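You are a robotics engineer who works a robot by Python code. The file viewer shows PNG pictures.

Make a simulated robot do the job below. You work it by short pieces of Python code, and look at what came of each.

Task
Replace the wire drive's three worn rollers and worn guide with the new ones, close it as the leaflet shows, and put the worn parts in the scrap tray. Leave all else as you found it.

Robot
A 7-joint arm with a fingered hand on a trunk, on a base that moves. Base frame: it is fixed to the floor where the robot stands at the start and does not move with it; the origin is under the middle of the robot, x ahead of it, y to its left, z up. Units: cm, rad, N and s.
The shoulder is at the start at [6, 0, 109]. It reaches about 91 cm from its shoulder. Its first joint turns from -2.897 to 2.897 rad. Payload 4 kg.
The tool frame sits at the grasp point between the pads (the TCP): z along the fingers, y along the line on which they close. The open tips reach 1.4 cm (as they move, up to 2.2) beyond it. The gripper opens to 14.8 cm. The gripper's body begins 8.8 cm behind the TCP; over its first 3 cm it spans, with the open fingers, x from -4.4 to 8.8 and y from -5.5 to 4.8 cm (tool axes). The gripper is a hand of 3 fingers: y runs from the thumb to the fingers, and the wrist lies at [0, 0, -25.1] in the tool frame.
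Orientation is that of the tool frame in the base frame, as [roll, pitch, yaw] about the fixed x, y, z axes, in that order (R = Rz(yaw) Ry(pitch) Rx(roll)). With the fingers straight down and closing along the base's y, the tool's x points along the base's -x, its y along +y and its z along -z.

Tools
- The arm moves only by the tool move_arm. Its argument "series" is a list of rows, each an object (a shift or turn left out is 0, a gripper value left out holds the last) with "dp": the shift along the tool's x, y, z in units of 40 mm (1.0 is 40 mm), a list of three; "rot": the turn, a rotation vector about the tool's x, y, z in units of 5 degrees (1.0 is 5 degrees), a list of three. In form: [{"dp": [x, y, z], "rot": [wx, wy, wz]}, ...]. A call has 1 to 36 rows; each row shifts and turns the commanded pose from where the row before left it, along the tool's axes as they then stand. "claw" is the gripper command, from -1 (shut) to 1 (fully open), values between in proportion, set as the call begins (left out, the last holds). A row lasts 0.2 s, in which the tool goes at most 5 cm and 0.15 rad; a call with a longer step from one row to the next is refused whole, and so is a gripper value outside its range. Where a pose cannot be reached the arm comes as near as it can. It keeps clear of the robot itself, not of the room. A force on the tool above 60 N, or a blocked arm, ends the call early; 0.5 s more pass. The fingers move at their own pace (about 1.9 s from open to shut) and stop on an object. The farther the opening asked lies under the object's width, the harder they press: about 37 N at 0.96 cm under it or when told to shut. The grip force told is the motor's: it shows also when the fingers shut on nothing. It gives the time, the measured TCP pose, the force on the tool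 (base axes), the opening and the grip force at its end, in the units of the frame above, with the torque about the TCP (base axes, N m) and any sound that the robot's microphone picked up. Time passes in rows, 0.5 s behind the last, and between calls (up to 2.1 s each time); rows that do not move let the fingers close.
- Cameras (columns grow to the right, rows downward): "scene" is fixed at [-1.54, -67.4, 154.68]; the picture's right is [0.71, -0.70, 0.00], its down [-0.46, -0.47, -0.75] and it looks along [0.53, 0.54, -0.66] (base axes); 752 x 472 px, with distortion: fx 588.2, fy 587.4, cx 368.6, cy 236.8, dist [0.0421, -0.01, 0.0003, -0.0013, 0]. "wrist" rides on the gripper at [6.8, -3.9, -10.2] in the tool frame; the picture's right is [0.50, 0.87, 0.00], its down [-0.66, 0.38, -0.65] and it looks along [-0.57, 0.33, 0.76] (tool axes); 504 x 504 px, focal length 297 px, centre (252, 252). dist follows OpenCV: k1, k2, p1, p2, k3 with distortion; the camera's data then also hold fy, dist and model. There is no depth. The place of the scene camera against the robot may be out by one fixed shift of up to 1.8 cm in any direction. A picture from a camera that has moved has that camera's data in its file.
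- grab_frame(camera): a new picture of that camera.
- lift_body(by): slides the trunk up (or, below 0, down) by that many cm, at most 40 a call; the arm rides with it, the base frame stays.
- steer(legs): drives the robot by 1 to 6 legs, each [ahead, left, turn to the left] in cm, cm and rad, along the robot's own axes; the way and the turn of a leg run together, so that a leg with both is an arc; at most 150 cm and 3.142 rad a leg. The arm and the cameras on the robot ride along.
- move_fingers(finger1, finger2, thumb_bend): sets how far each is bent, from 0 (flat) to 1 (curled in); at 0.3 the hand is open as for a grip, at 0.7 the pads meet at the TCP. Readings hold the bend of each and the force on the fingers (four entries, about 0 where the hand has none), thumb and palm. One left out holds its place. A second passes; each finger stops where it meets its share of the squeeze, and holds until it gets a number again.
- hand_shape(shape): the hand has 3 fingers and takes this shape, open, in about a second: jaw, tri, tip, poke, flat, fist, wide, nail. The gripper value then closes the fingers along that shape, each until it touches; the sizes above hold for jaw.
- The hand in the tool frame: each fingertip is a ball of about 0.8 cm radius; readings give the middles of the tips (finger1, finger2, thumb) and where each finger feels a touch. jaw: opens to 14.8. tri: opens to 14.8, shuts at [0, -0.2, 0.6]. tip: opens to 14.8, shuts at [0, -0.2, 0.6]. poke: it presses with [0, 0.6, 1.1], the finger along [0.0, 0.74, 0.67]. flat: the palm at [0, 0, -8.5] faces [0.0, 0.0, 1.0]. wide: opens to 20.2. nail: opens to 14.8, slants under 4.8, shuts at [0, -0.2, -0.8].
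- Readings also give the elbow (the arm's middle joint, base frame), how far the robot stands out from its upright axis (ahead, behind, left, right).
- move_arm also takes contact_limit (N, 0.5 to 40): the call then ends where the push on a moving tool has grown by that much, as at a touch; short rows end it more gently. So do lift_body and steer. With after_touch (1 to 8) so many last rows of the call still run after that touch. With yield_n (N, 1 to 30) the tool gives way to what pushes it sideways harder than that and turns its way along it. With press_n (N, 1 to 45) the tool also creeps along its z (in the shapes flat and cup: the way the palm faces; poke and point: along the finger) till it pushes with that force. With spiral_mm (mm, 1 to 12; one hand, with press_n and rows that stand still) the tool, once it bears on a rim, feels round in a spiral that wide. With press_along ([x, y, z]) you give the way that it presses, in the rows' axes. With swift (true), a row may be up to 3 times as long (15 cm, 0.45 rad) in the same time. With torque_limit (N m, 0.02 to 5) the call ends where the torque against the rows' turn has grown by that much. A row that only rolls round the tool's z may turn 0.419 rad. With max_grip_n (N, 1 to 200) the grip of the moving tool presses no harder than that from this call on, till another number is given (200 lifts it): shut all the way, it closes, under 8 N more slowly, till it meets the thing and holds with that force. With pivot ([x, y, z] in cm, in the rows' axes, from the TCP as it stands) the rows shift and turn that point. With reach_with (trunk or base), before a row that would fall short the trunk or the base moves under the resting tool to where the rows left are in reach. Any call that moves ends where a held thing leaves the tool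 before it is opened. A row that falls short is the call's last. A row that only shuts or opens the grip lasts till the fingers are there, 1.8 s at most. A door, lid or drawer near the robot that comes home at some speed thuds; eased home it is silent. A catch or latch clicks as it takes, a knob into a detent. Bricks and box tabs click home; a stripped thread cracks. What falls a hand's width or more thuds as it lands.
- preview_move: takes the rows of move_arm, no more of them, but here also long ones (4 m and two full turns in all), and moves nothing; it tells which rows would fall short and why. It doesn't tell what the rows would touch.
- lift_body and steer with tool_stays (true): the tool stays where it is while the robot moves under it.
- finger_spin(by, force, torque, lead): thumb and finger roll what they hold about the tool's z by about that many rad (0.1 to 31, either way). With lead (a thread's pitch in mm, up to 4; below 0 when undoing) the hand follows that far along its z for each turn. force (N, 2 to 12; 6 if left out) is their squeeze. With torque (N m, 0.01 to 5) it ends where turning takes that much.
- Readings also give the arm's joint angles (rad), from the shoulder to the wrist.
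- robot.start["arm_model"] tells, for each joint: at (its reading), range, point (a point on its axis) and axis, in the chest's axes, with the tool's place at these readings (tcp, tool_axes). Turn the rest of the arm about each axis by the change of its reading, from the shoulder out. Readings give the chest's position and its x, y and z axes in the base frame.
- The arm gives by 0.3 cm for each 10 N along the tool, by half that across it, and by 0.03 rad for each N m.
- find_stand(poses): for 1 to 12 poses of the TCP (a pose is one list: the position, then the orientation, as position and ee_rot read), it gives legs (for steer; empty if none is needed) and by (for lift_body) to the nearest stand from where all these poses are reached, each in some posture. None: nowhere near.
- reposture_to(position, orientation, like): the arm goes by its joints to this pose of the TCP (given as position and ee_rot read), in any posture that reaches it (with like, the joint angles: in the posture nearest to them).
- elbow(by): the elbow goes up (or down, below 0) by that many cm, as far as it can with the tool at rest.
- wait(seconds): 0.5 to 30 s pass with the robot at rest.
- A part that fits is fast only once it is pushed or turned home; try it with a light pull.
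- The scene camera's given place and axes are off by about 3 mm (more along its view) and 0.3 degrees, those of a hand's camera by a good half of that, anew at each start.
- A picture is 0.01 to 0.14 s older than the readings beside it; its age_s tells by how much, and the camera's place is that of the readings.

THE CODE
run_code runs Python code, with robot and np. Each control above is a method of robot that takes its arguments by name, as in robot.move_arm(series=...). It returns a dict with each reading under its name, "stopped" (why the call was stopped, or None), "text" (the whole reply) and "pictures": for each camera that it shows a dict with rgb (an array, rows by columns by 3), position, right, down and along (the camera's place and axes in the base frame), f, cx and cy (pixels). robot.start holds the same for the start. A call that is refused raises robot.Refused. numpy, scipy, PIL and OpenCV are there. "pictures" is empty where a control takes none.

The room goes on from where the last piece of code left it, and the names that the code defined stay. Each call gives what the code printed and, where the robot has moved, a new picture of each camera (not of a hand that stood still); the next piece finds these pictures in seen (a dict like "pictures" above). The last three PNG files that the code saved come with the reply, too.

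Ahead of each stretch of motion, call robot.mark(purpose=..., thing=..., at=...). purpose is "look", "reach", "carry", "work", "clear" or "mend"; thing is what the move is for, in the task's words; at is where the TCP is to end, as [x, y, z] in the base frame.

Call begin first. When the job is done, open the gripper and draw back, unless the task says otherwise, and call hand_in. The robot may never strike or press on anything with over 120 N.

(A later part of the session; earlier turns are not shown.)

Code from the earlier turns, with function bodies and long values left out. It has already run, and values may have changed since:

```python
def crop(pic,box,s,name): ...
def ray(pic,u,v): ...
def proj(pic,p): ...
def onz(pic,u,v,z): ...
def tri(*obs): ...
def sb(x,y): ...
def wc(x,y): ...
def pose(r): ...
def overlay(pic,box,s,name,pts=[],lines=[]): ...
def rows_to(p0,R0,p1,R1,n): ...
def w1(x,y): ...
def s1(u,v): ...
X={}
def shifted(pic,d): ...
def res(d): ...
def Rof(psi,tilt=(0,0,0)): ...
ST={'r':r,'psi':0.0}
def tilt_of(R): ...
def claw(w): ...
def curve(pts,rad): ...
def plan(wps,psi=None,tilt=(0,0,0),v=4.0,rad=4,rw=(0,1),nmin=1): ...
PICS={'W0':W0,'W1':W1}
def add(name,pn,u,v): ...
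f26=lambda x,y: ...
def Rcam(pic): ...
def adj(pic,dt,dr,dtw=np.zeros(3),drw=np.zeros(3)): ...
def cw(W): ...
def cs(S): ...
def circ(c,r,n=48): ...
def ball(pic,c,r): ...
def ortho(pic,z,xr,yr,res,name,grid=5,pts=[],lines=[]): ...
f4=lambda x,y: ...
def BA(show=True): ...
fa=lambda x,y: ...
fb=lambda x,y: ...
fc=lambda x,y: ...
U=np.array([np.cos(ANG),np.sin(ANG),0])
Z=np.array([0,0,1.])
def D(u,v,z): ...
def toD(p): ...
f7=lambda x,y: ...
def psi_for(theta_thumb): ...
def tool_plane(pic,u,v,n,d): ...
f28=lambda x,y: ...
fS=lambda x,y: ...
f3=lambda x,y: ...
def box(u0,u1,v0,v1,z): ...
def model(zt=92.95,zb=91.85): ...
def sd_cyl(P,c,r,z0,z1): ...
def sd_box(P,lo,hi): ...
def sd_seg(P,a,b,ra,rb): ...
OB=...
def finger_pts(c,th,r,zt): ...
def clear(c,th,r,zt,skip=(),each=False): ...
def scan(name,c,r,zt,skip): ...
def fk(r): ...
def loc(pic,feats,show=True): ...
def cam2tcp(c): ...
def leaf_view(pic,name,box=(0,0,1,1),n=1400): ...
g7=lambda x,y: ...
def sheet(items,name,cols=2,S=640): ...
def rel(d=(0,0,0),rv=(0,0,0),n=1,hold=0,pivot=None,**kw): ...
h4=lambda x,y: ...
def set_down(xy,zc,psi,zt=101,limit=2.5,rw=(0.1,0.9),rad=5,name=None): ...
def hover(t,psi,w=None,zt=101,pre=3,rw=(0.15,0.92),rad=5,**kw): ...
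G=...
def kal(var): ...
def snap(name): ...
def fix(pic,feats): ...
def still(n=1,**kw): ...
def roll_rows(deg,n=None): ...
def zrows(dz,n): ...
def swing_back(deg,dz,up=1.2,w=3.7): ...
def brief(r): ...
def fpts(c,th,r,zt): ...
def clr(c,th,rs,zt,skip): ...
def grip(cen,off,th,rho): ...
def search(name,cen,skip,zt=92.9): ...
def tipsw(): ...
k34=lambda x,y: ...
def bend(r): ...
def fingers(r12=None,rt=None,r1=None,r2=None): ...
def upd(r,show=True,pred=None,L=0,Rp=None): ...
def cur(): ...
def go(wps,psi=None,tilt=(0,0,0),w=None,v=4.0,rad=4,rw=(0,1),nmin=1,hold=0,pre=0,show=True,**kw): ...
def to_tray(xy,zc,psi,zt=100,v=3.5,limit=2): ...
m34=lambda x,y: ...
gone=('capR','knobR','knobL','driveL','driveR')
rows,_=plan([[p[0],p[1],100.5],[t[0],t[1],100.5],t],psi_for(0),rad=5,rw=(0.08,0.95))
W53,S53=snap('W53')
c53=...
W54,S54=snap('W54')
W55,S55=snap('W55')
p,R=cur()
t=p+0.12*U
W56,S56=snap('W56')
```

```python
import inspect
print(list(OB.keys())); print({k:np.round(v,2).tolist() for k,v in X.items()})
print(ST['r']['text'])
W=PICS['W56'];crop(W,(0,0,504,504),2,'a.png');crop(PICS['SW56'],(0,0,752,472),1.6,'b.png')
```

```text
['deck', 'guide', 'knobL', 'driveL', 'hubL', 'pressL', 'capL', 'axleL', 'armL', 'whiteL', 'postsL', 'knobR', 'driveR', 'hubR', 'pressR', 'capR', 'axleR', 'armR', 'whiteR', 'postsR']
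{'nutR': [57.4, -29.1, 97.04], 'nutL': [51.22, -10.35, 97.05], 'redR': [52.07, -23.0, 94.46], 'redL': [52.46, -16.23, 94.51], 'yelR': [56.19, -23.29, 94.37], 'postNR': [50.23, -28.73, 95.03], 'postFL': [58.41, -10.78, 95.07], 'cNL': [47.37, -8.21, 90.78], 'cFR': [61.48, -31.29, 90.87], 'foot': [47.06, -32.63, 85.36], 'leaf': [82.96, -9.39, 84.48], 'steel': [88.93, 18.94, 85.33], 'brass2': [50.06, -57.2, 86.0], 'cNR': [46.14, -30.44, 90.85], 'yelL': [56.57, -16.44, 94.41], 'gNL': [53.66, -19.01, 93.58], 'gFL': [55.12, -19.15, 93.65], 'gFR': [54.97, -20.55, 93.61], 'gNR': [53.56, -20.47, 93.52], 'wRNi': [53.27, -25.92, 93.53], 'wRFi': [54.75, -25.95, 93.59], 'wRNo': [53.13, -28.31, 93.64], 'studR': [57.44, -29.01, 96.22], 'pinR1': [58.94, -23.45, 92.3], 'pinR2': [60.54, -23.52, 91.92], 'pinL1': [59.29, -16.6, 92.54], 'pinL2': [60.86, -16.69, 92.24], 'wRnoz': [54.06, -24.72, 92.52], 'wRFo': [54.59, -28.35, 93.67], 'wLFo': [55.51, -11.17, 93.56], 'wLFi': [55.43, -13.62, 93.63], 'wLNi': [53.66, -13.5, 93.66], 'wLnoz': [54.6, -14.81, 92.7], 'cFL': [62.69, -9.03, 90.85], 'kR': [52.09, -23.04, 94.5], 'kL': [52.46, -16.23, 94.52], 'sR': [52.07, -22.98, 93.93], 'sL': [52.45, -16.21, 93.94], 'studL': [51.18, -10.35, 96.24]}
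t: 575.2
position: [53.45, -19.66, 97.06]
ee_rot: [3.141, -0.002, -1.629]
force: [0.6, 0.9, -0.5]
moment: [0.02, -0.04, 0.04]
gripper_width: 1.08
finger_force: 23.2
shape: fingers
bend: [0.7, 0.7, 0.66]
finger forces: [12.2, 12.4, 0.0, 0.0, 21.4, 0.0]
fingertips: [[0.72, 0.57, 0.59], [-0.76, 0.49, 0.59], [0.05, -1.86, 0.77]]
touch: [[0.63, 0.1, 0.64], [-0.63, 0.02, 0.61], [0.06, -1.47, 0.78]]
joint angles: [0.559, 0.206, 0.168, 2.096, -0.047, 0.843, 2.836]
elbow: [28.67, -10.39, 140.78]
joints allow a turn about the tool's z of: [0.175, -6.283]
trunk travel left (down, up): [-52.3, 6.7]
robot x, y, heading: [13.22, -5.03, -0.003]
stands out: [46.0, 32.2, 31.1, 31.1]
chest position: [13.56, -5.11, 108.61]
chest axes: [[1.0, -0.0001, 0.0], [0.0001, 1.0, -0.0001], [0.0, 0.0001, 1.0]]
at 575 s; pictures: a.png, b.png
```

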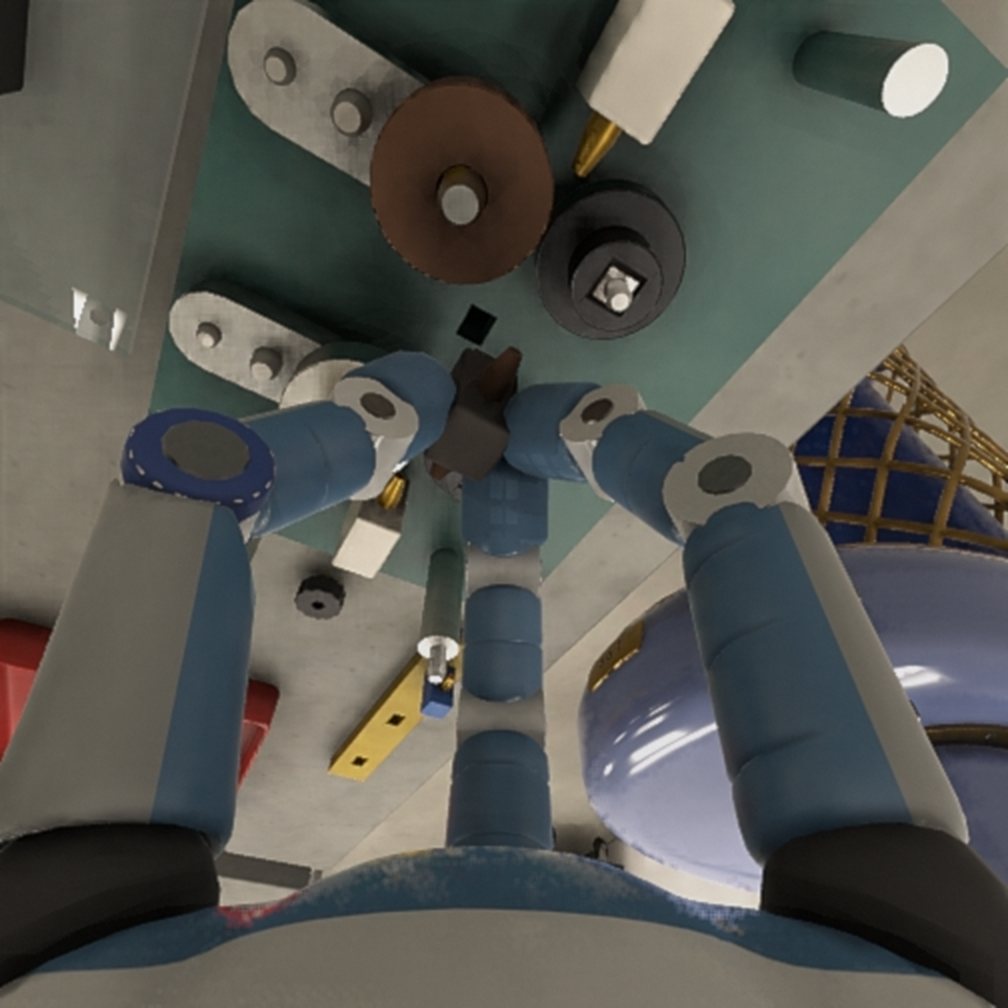

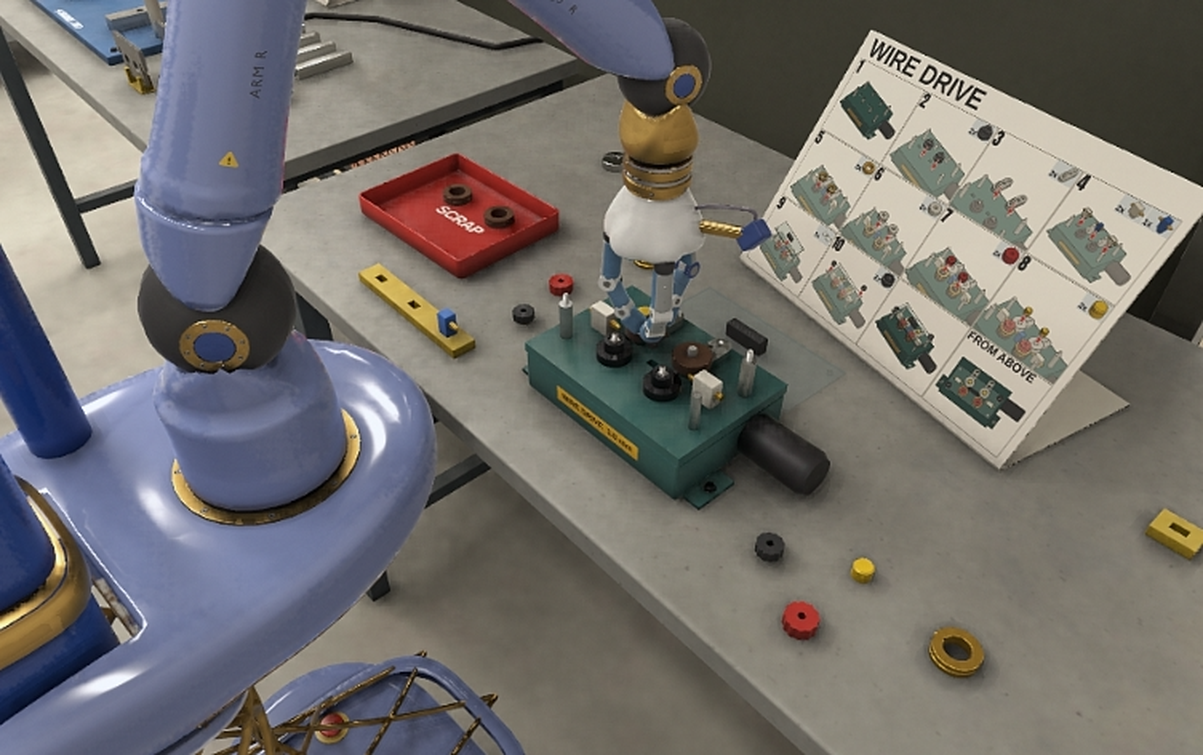

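```python
W=PICS['W56'];q=cw(W)
for xy in [(427,128),(474,156),(441,212),(392,186)]:
    print(toD(onz(q,*f4(*xy),90.85)).round(2))
print('sR',toD(onz(q,309.5,149.3,93.94)).round(2),'axR',toD(onz(q,230.3,101.5,93.88)).round(2),'studL',toD(onz(q,217.5,337.5,96.24)).round(2), 'postNR',toD(onz(q,457,39.5,95.05)).round(2), toD(X['postNR']).round(2))
crop(W,(190,130,290,260),8,'a.png')
crop(W,(150,300,260,400),8,'b.png')
S=PICS['SW56'];crop(S,(210,150,310,235),9,'c.png')
```

```text
[ 0.34 -0.52 90.85]
[-0.45 -0.49 90.85]
[-0.45  0.52 90.85]
[ 0.38  0.52 90.85]
sR [-2.07 -3.47 93.94] axR [ 2.03 -3.45 93.88] studL [-3.66  9.25 96.24] postNR [-3.7  -9.31 95.05] [-3.61 -9.2  95.03]
at 575 s; pictures: a.png, b.png, c.png
```

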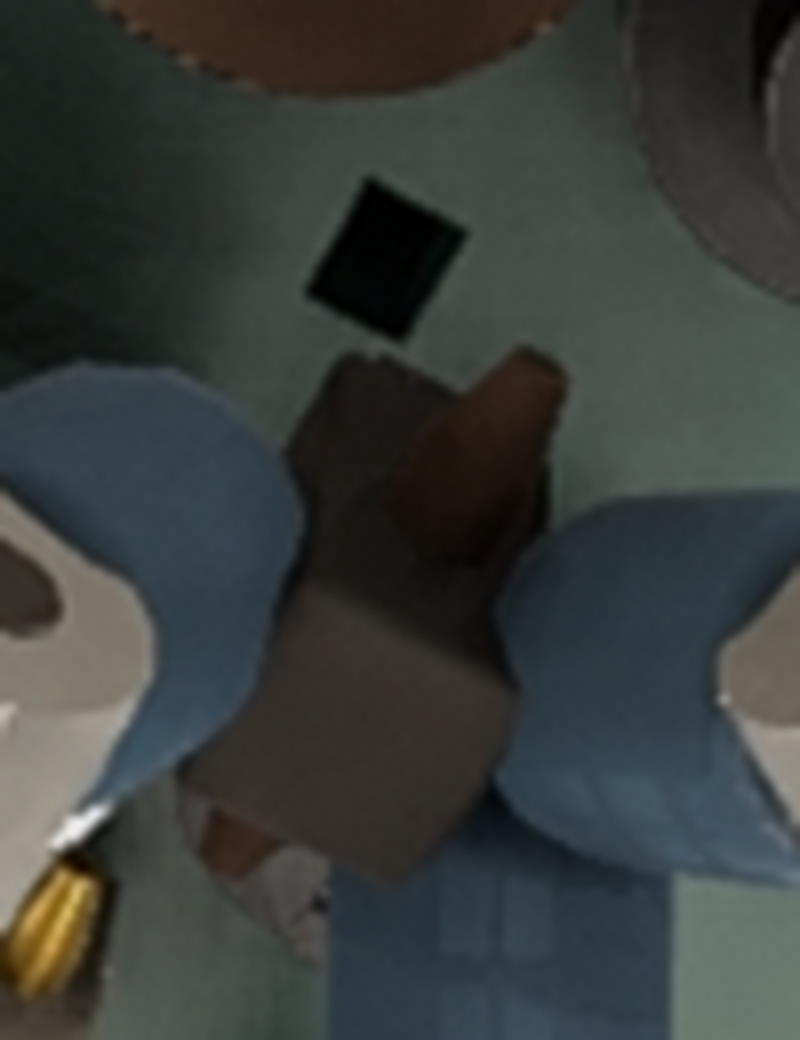

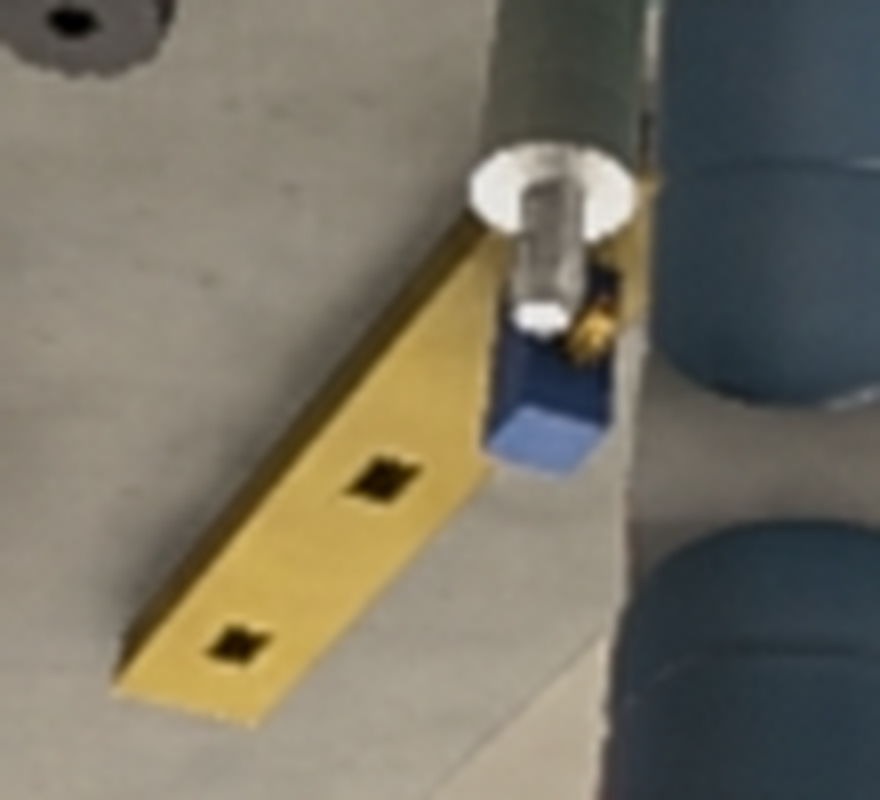

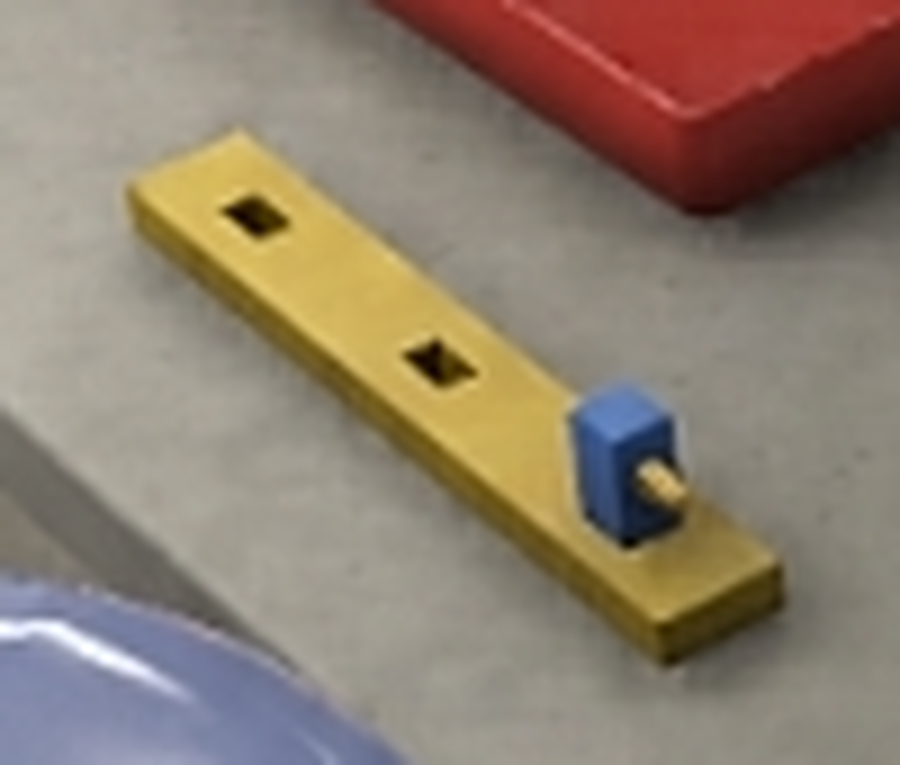

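```python
robot.mark(purpose='carry',thing='worn guide',at=[60.5,18,89.3])
p,R=cur()
go([[p[0],p[1],101.5],[60.5,18,99],[60.5,18,90.3]],psi=175,rad=4,v=3.5,rw=(0.08,0.92))
p,R=cur();r=go([p[0],p[1],88.6],v=0.3,contact_limit=2)
W,S=snap('W57');crop(W,(0,0,504,504),2,'a.png');crop(S,(200,70,400,220),5,'b.png')
```

```text
t 578.7 p [60.23, 17.9, 90.5] psi 174.9 tilt [ 0.2 -0. ] F [-1.3, 0.0, 0.1] M [-0.04, -0.01, -0.02] w 1.07 gf 23.8 ff [12.8, 13.1, 0.0, 0.0, 21.5, 0.0] 
  tips [[0.59, 0.48, 0.56], [-0.76, 0.49, 0.59], [0.05, -1.86, 0.77]] bend [0.7, 0.7, 0.66] J [-0.066, 0.634, 0.593, 1.782, -0.449, 0.864, 2.349] stop None ['touch: [[0.55, 0.15, 0.66], [-0.52, 0.13, 0.67], [-0.02, -1.52, 0.85]]', "joints allow a turn about the tool's z of: [1.745, -5.934]"]
  in drive [ 3.87 37.86 90.44]
t 580.6 p [60.44, 18.05, 89.23] psi 175.0 tilt [ 0.3 -0.1] F [-0.1, 0.0, 0.6] M [0.03, 0.02, 0.01] w 1.07 gf 24.6 ff [13.6, 13.7, 0.0, 0.1, 22.2, 0.1] 
  tips [[0.59, 0.48, 0.56], [-0.61, 0.55, 0.46], [0.05, -1.86, 0.77]] bend [0.7, 0.7, 0.66] J [-0.082, 0.656, 0.574, 1.784, -0.461, 0.834, 2.358] stop stopped in row 7: the force on the tool changed by as much as was asked; the commanded pose now lies on the row's line, as far along as the tool got ['touch: [[0.52, 0.05, 0.71], [-0.54, 0.13, 0.71], [0.07, -1.41, 0.81]]', "joints allow a turn about the tool's z of: [1.745, -5.76]", "stopped in row 7: the force on the tool changed by as much as was asked; the commanded pose now lies on the row's line, as far along as the tool got"]
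  in drive [ 4.06 38.03 89.19]
at 581 s; pictures: scene, wrist, a.png, b.png
```

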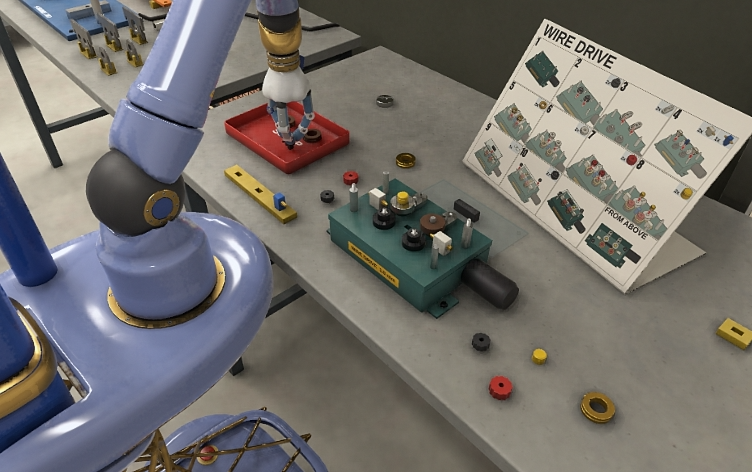

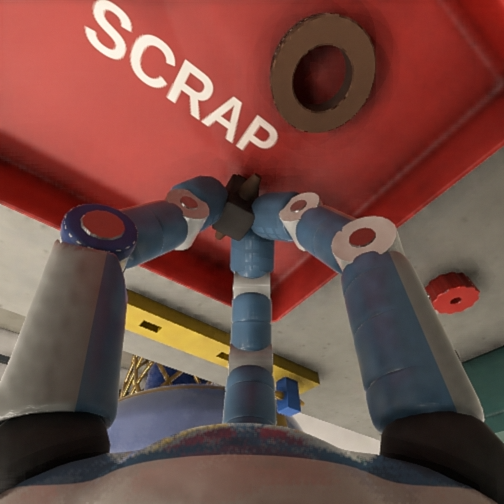

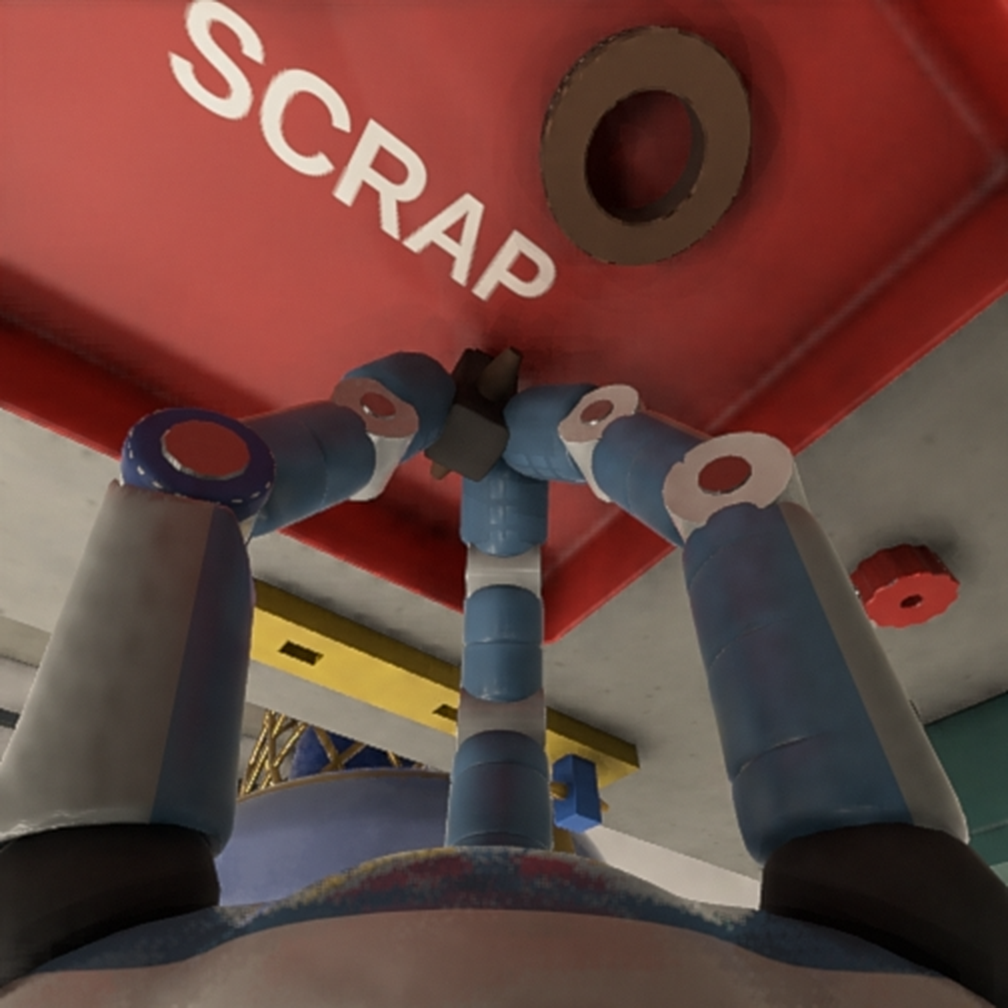

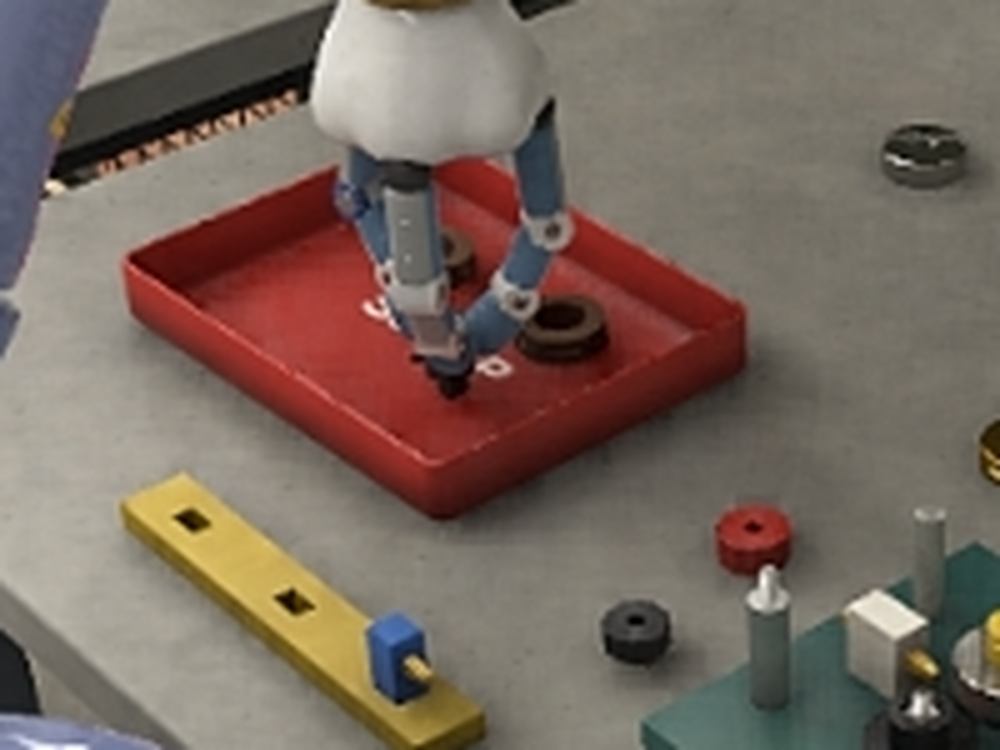

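```python
PC=D(2.06,-3.41,0)
skip=['guide','knobR','driveR','pressR','capR','knobL','driveL']
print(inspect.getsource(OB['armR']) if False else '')
for zt in (92.8,92.9,93.0,93.1):
  for r in (2.8,3.1,3.3):
    res=[(clr([2.06,-3.41,0],th,[r]*3,zt,skip),th) for th in range(0,120,3)]
    best=max(res);print(zt,r,best,[th for c,th in res if c[0]>best[0][0]-0.1])
print([ (th,clr([2.06,-3.41,0],th,[3.1]*3,92.9,skip)) for th in range(0,120,6)])
crop(PICS['W56'],(90,0,370,200),3.6,'a.png')
```

```text
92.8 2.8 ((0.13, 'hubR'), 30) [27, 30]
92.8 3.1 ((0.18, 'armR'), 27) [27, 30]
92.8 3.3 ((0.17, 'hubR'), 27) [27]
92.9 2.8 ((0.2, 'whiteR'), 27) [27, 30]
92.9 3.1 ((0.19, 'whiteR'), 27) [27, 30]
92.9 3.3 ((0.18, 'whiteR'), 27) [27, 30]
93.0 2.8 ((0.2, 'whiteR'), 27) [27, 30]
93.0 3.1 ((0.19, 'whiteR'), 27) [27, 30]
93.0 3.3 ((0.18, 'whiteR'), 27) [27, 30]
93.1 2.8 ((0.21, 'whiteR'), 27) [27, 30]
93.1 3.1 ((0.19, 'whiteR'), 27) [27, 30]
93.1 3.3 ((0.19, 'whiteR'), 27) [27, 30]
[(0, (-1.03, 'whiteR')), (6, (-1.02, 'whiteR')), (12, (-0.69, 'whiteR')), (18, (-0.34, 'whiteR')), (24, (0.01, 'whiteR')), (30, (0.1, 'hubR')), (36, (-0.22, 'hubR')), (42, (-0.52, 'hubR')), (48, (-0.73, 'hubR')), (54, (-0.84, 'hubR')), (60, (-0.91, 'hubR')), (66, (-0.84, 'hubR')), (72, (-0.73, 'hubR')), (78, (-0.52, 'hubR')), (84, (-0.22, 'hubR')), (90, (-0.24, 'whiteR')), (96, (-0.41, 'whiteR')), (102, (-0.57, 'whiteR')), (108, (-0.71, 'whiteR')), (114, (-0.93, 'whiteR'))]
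at 581 s; pictures: a.png
```

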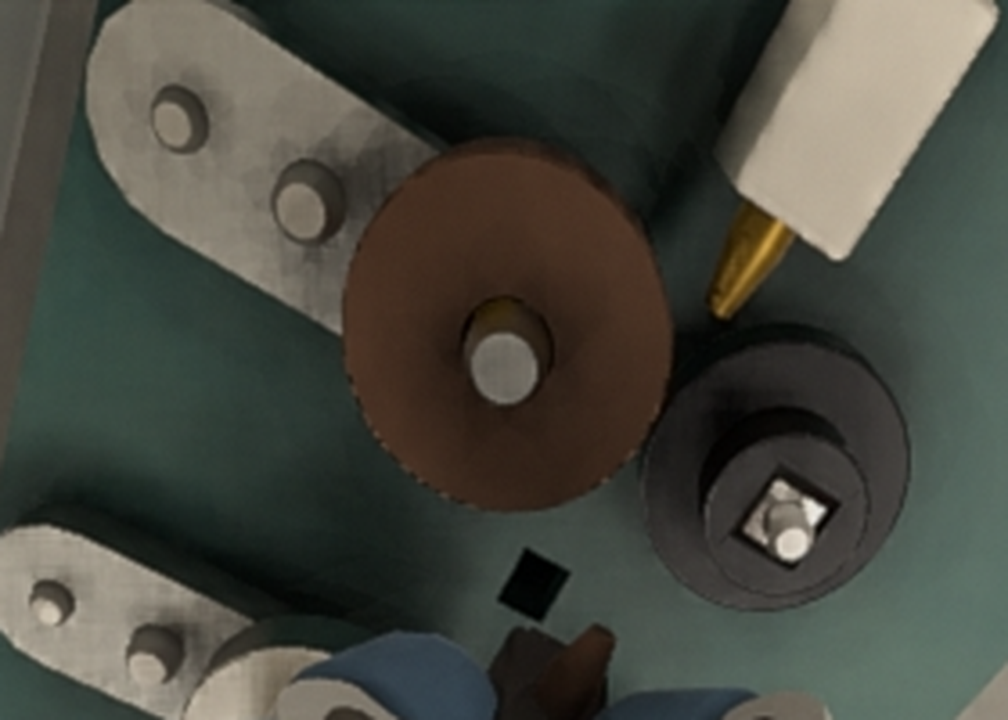

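```python
robot.mark(purpose='clear',thing='worn guide',at=[60.5,18,99])
# one flowing move: release, rise, over to the roller
t=D(2.06,-3.41,96.3)
robot.mark(purpose='reach',thing='worn pressure roller',at=t.tolist())
r=hover(t,125,w=4.7,zt=100.5,pre=2,max_grip_n=10)
W,S=snap('W58');crop(W,(0,0,504,504),2,'a.png');crop(S,(200,70,400,220),5,'b.png')
overlay(cw(W),(130,120,380,320),4,'c.png',pts=[D(2.06,-3.41,93.88),X['sR'],X['sL']],lines=[circ(D(2.06,-3.41,93.12),2.0)])
```

```text
t 585.7 p [56.05, -23.38, 96.34] psi 124.9 tilt [-0.1 -0.3] F [0.5, 0.7, 0.4] M [0.03, 0.01, 0.0] w 4.69 gf 0.1 ff [0.0, 0.1, 0.1, 0.0, 0.0, 0.0] 
  tips [[2.76, 1.69, 0.53], [-2.69, 1.63, 0.63], [0.01, -3.09, 0.59]] bend [0.58, 0.57, 0.58] J [0.995, 0.368, 0.628, 1.967, -0.274, 0.887, 0.387] stop None ["joints allow a turn about the tool's z of: [2.967, -4.014]"]
  in drive [ 1.9  -3.56 96.31]
at 586 s; pictures: scene, wrist, a.png, b.png, c.png
```

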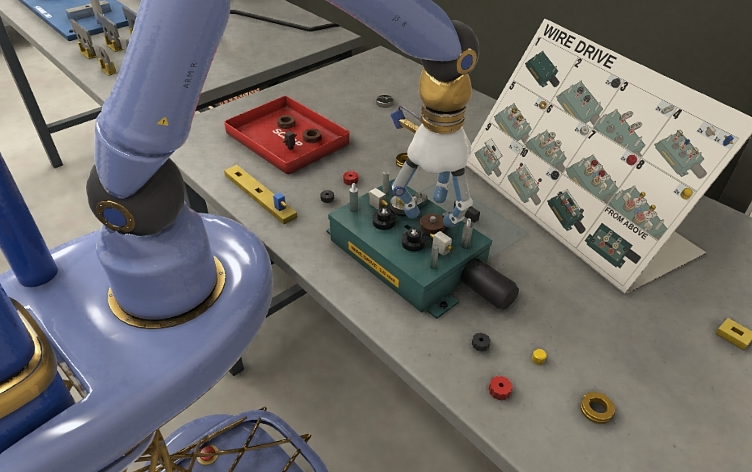

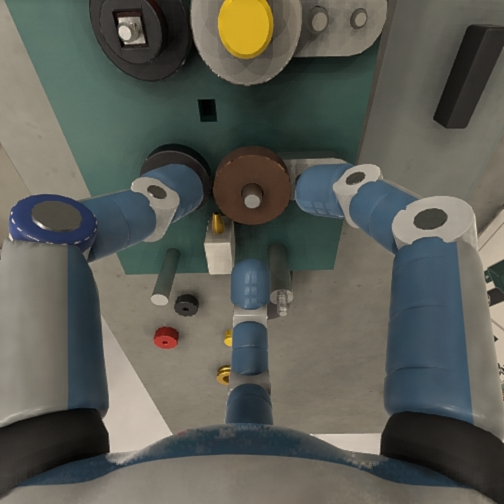

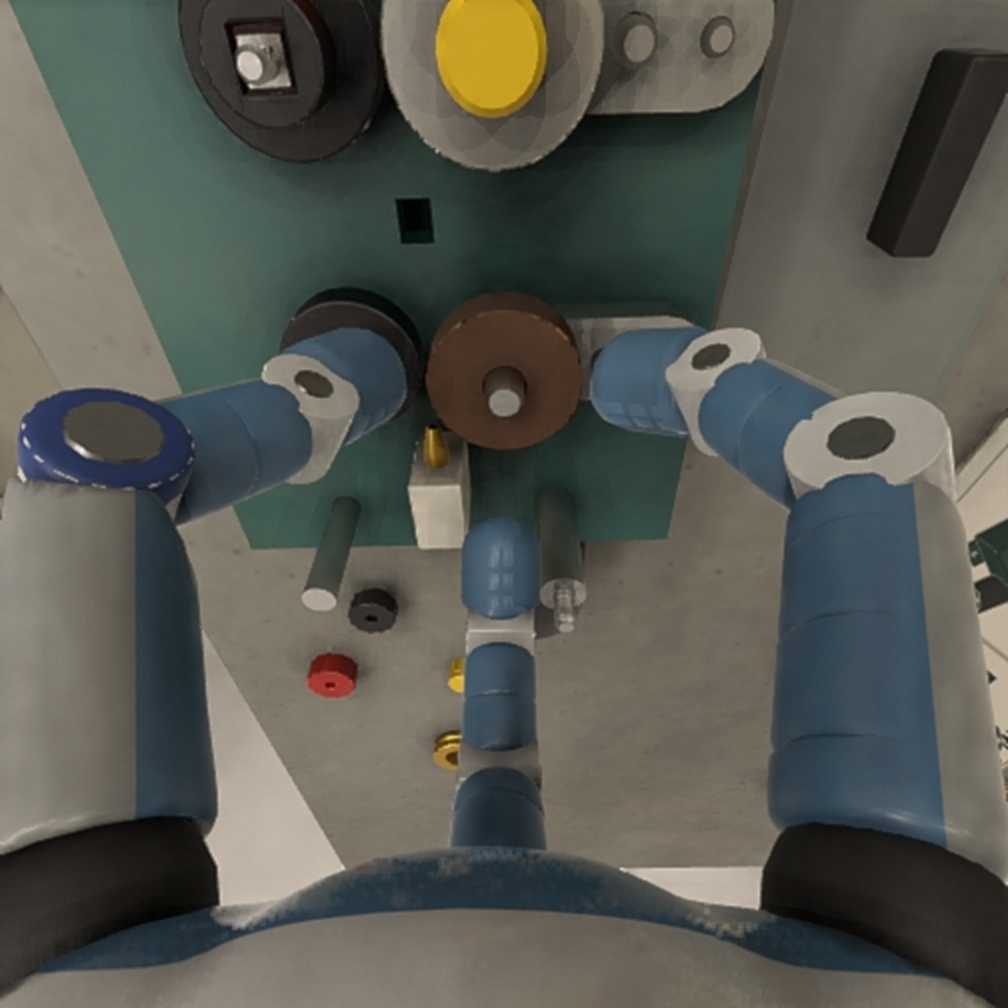

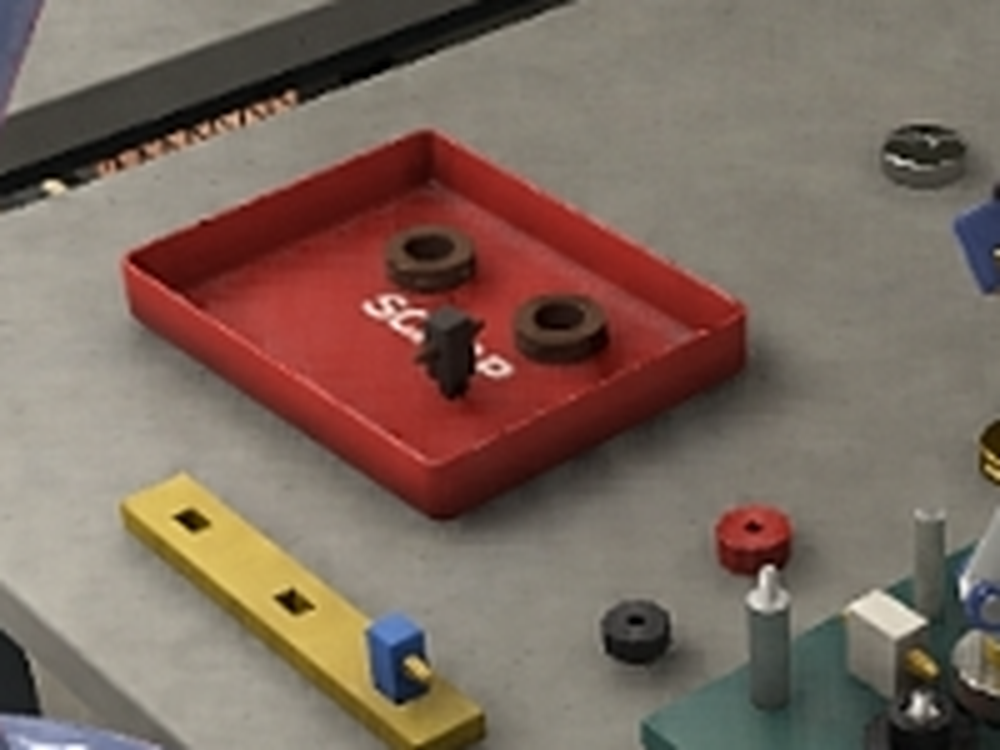

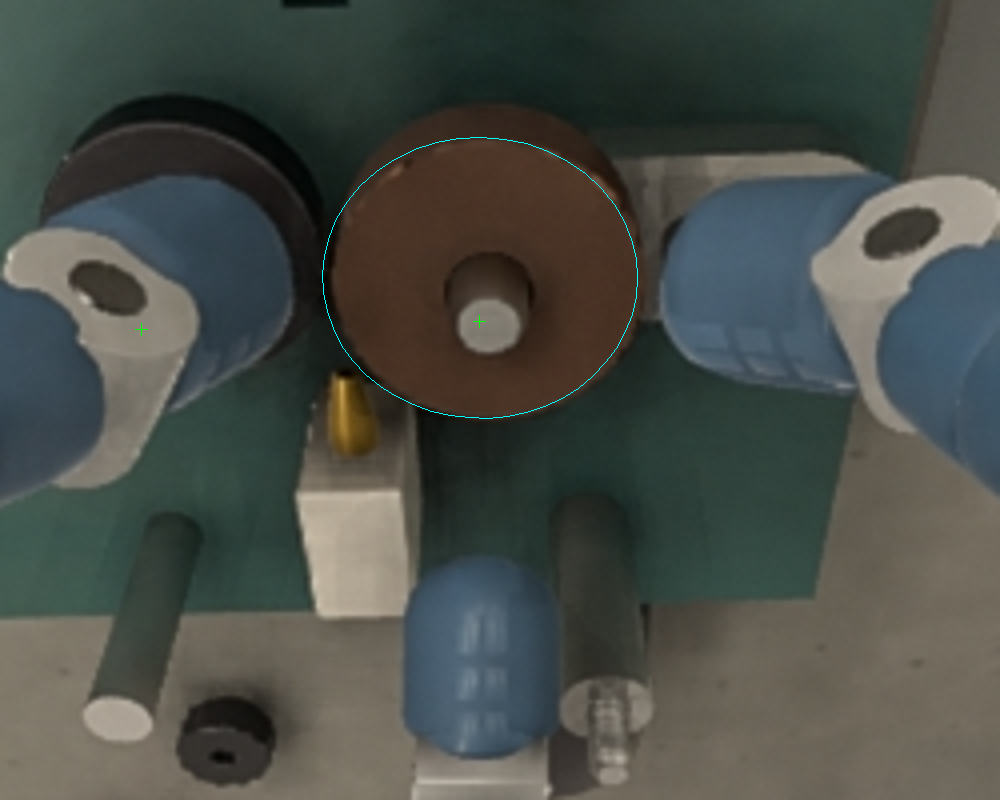

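```python
W=PICS['W58'];X['axR']=D(2.06,-3.41,93.88)
c=fix(W,[(X['axR'],f4(490,325)),(X['postNR'],f4(118,719)),(X['studR'],f4(610,776)),(X['sL'],(125.6,31.8))])
print('axle',toD(onz(c,*f4(490,325),93.88)).round(2))
r=go([D(2.07,-3.42,95.2),D(2.07,-3.42,93.55)],psi=125,v=0.6,rad=0.5,contact_limit=3)
if not r['stopped']:
    r=still(3,claw=claw(2.9),max_grip_n=10)
W,S=snap('W59');crop(W,(130,120,380,320),4,'a.png')
```

```text
loc [-0.11  0.09 -0.06] [0.14 0.08 0.25] res [-0.   1.1 -0.  -0.1  0.7 -1.5 -0.5  0. ]
tcp in drive [ 1.88 -3.47 96.3 ] was [ 1.94 -3.55 96.32] aim [ 1.91 -3.46 96.3 ]
axle [ 2.06 -3.35 93.88]
t 587.5 p [56.34, -23.33, 93.63] psi 125.1 tilt [-0.1 -0.3] F [0.5, 0.0, 0.7] M [-0.04, 0.0, -0.01] w 4.69 gf 0.1 ff [0.1, 0.1, 0.0, 0.0, 0.0, 0.0] 
  tips [[2.76, 1.69, 0.53], [-2.69, 1.63, 0.63], [0.01, -3.09, 0.59]] bend [0.58, 0.57, 0.58] J [0.956, 0.421, 0.595, 1.99, -0.318, 0.819, 0.429] stop None ["joints allow a turn about the tool's z of: [3.84, -4.014]"]
  in drive [ 2.17 -3.45 93.59]
t 589.0 p [56.31, -23.34, 93.59] psi 125.1 tilt [-0.1 -0.3] F [-0.4, 0.9, -0.6] M [0.01, 0.05, -0.01] w 3.72 gf 7.0 ff [5.2, 5.6, 0.1, 0.0, 6.1, 0.1] 
  tips [[2.11, 1.19, 0.51], [-2.15, 1.23, 0.6], [0.0, -2.58, 0.54]] bend [0.61, 0.61, 0.6] J [0.956, 0.421, 0.595, 1.99, -0.318, 0.819, 0.429] stop None ['mean force: [-0.34, 0.1, -0.01]', 'touch: [[1.69, 0.8, 0.5], [-1.64, 1.08, 0.63], [-0.06, -2.03, 0.56]]', "joints allow a turn about the tool's z of: [3.84, -4.014]"]
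at 589 s; pictures: scene, wrist, a.png
```

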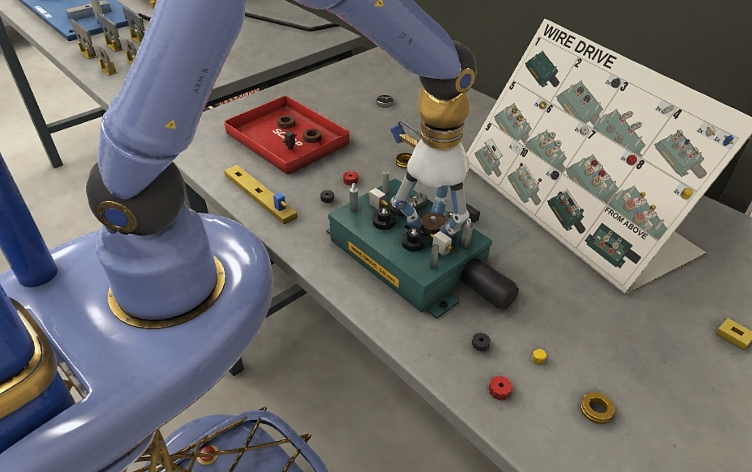

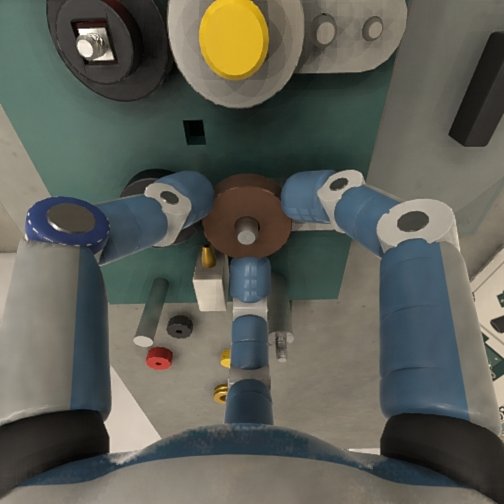

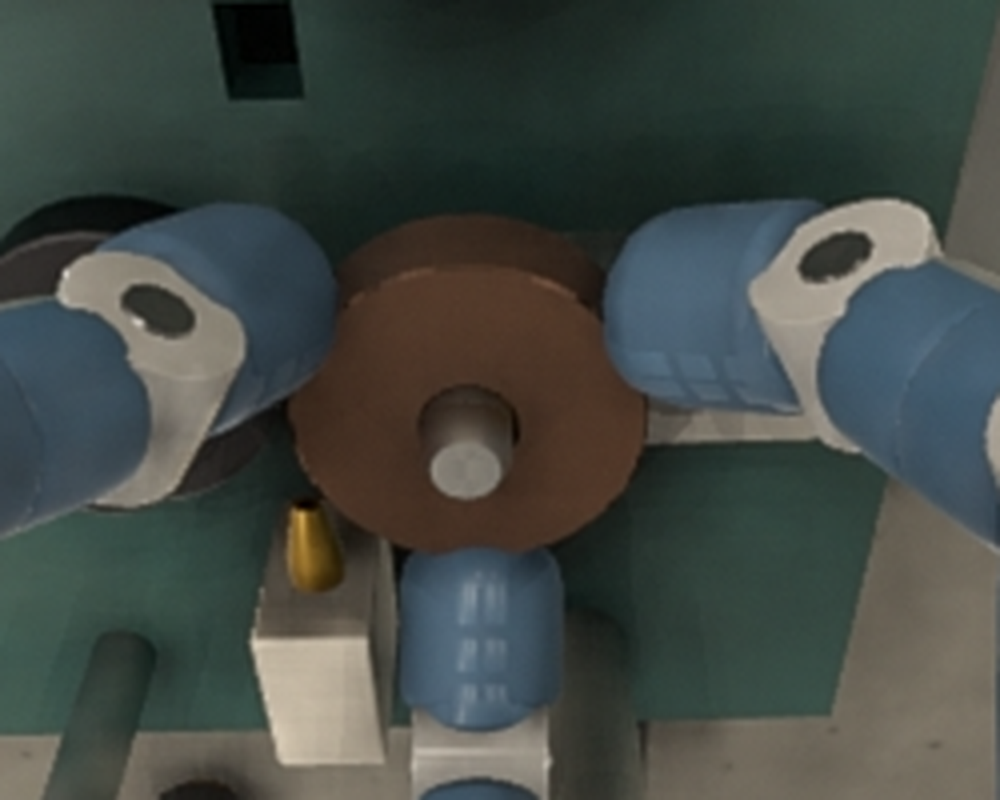

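```python
robot.mark(purpose='carry',thing='worn pressure roller',at=[60.3,26.5,87.0])
p,R=cur()
r=go([p+np.array([-0.06,0,0.3]),p+np.array([-0.06,0,2.9])],v=0.6,rad=0.2,contact_limit=4)
W,S=snap('W60');crop(W,(130,120,380,320),4,'a.png');crop(S,(360,170,500,280),7,'b.png')
```

```text
t 590.9 p [56.27, -23.23, 96.64] psi 125.1 tilt [0.  0.2] F [0.1, 0.3, -1.5] M [-0.04, 0.0, 0.0] w 3.61 gf 9.5 ff [6.9, 8.2, 0.0, 0.0, 8.3, 0.1] 
  tips [[2.11, 1.19, 0.51], [-2.17, 1.31, 0.5], [0.01, -2.51, 0.55]] bend [0.61, 0.61, 0.6] J [0.974, 0.368, 0.614, 1.955, -0.271, 0.901, 0.391] stop None ['touch: [[1.69, 0.91, 0.53], [-1.71, 1.04, 0.5], [-0.11, -2.03, 0.57]]', "joints allow a turn about the tool's z of: [2.793, -4.014]"]
  in drive [ 2.1  -3.4  96.58]
at 591 s; pictures: scene, wrist, a.png, b.png
```

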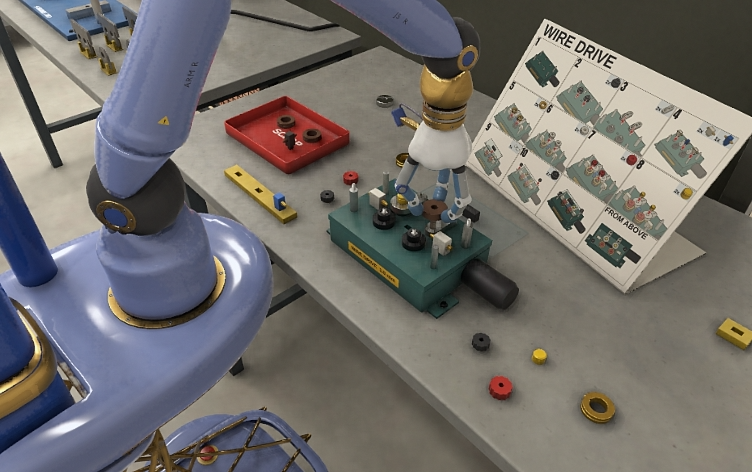

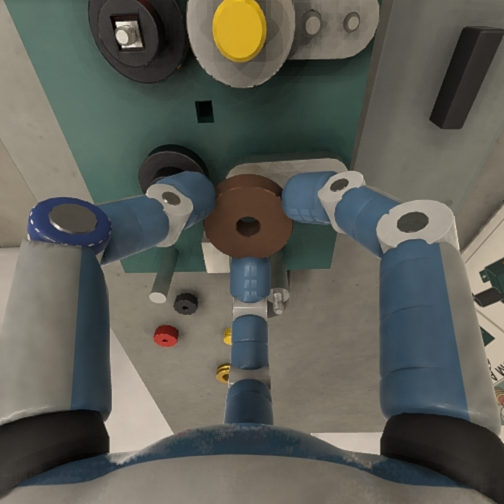

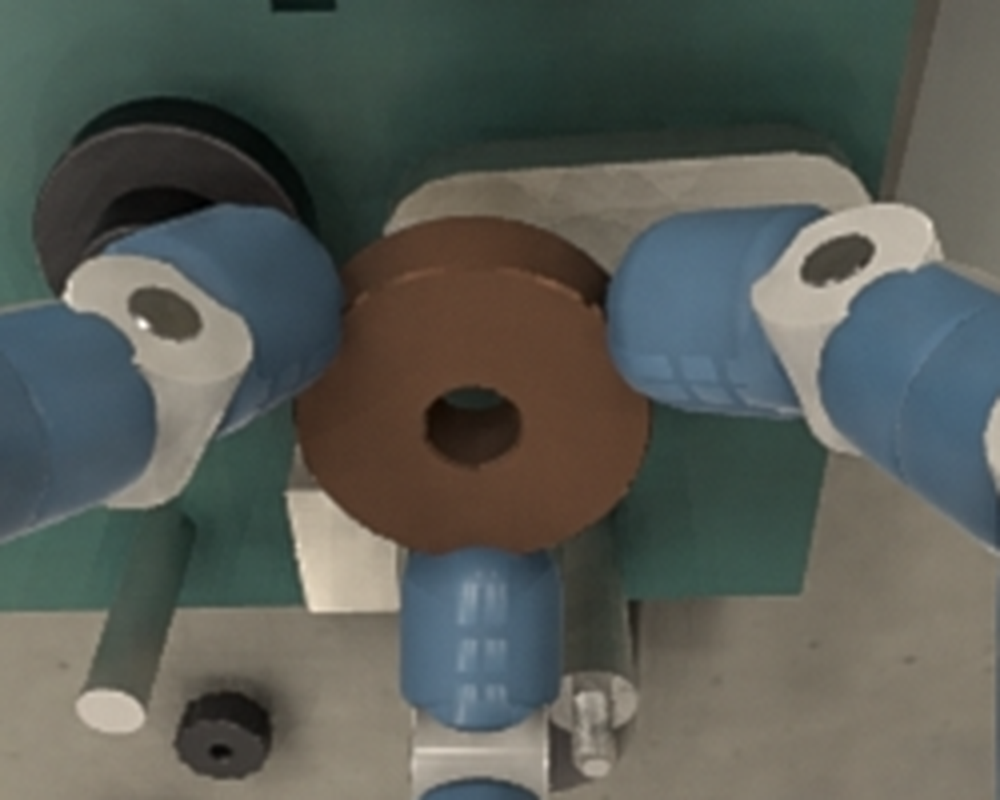

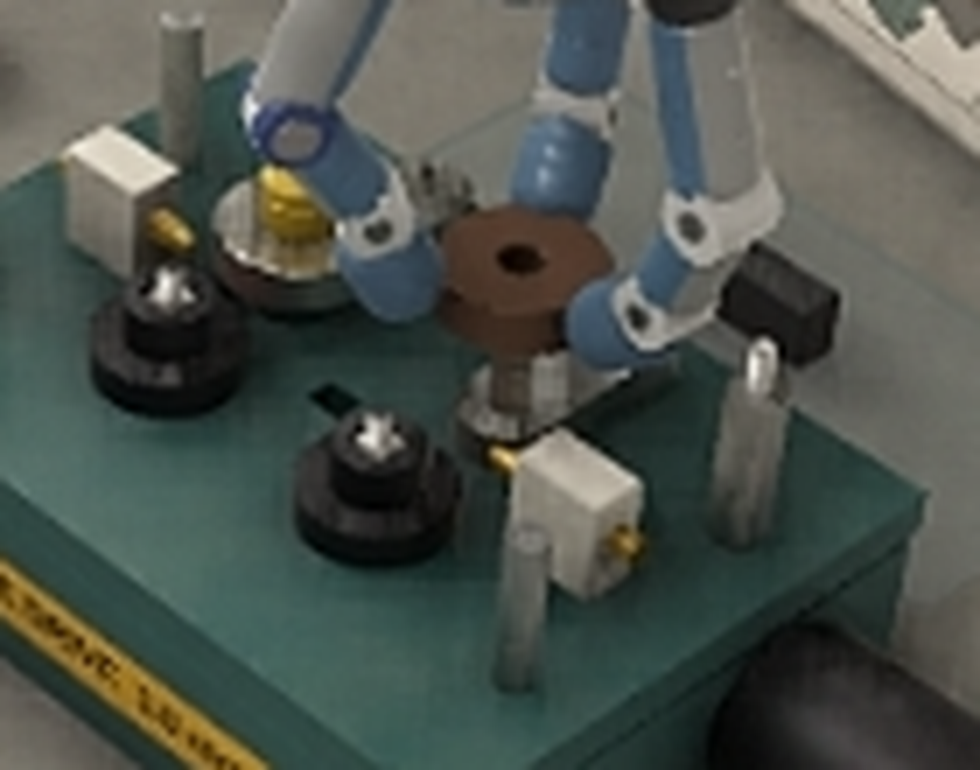

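```python
r=to_tray((60.5,26.8),87.0,108)
W,S=snap('W61');crop(W,(0,0,504,504),2,'a.png');crop(S,(200,70,400,220),5,'b.png')
```

```text
t 595.4 p [60.39, 26.78, 87.68] psi 108.0 tilt [-0.1  0. ] F [0.5, 0.0, -0.6] M [0.04, 0.0, 0.01] w 3.65 gf 10.2 ff [8.1, 8.2, 0.1, 0.0, 8.7, 0.1] 
  tips [[2.11, 1.19, 0.51], [-2.22, 1.22, 0.51], [0.01, -2.51, 0.55]] bend [0.62, 0.61, 0.6] J [-0.216, 0.843, 0.674, 1.564, -0.609, 0.956, 1.405] stop None ['touch: [[1.71, 0.93, 0.5], [-1.77, 1.01, 0.54], [-0.04, -1.99, 0.54]]', "joints allow a turn about the tool's z of: [2.618, -4.712]"]
  in drive [ 3.53 46.77 87.66]
t 597.0 p [60.47, 26.76, 87.03] psi 108.0 tilt [-0.1  0. ] F [0.6, 0.5, -0.3] M [-0.03, 0.04, -0.02] w 3.66 gf 10.1 ff [8.2, 8.5, 0.1, 0.0, 9.0, 0.0] 
  tips [[2.11, 1.19, 0.51], [-2.25, 1.3, 0.47], [-0.02, -2.47, 0.51]] bend [0.62, 0.61, 0.6] J [-0.22, 0.853, 0.665, 1.566, -0.614, 0.942, 1.407] stop stopped in row 5: the force on the tool changed by as much as was asked; the commanded pose now lies on the row's line, as far along as the tool got ['touch: [[1.74, 0.95, 0.59], [-1.76, 1.01, 0.49], [-0.18, -1.94, 0.49]]', "joints allow a turn about the tool's z of: [2.618, -4.712]", "stopped in row 5: the force on the tool changed by as much as was asked; the commanded pose now lies on the row's line, as far along as the tool got"]
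  in drive [ 3.6  46.75 87.01]
at 597 s; pictures: scene, wrist, a.png, b.png
```

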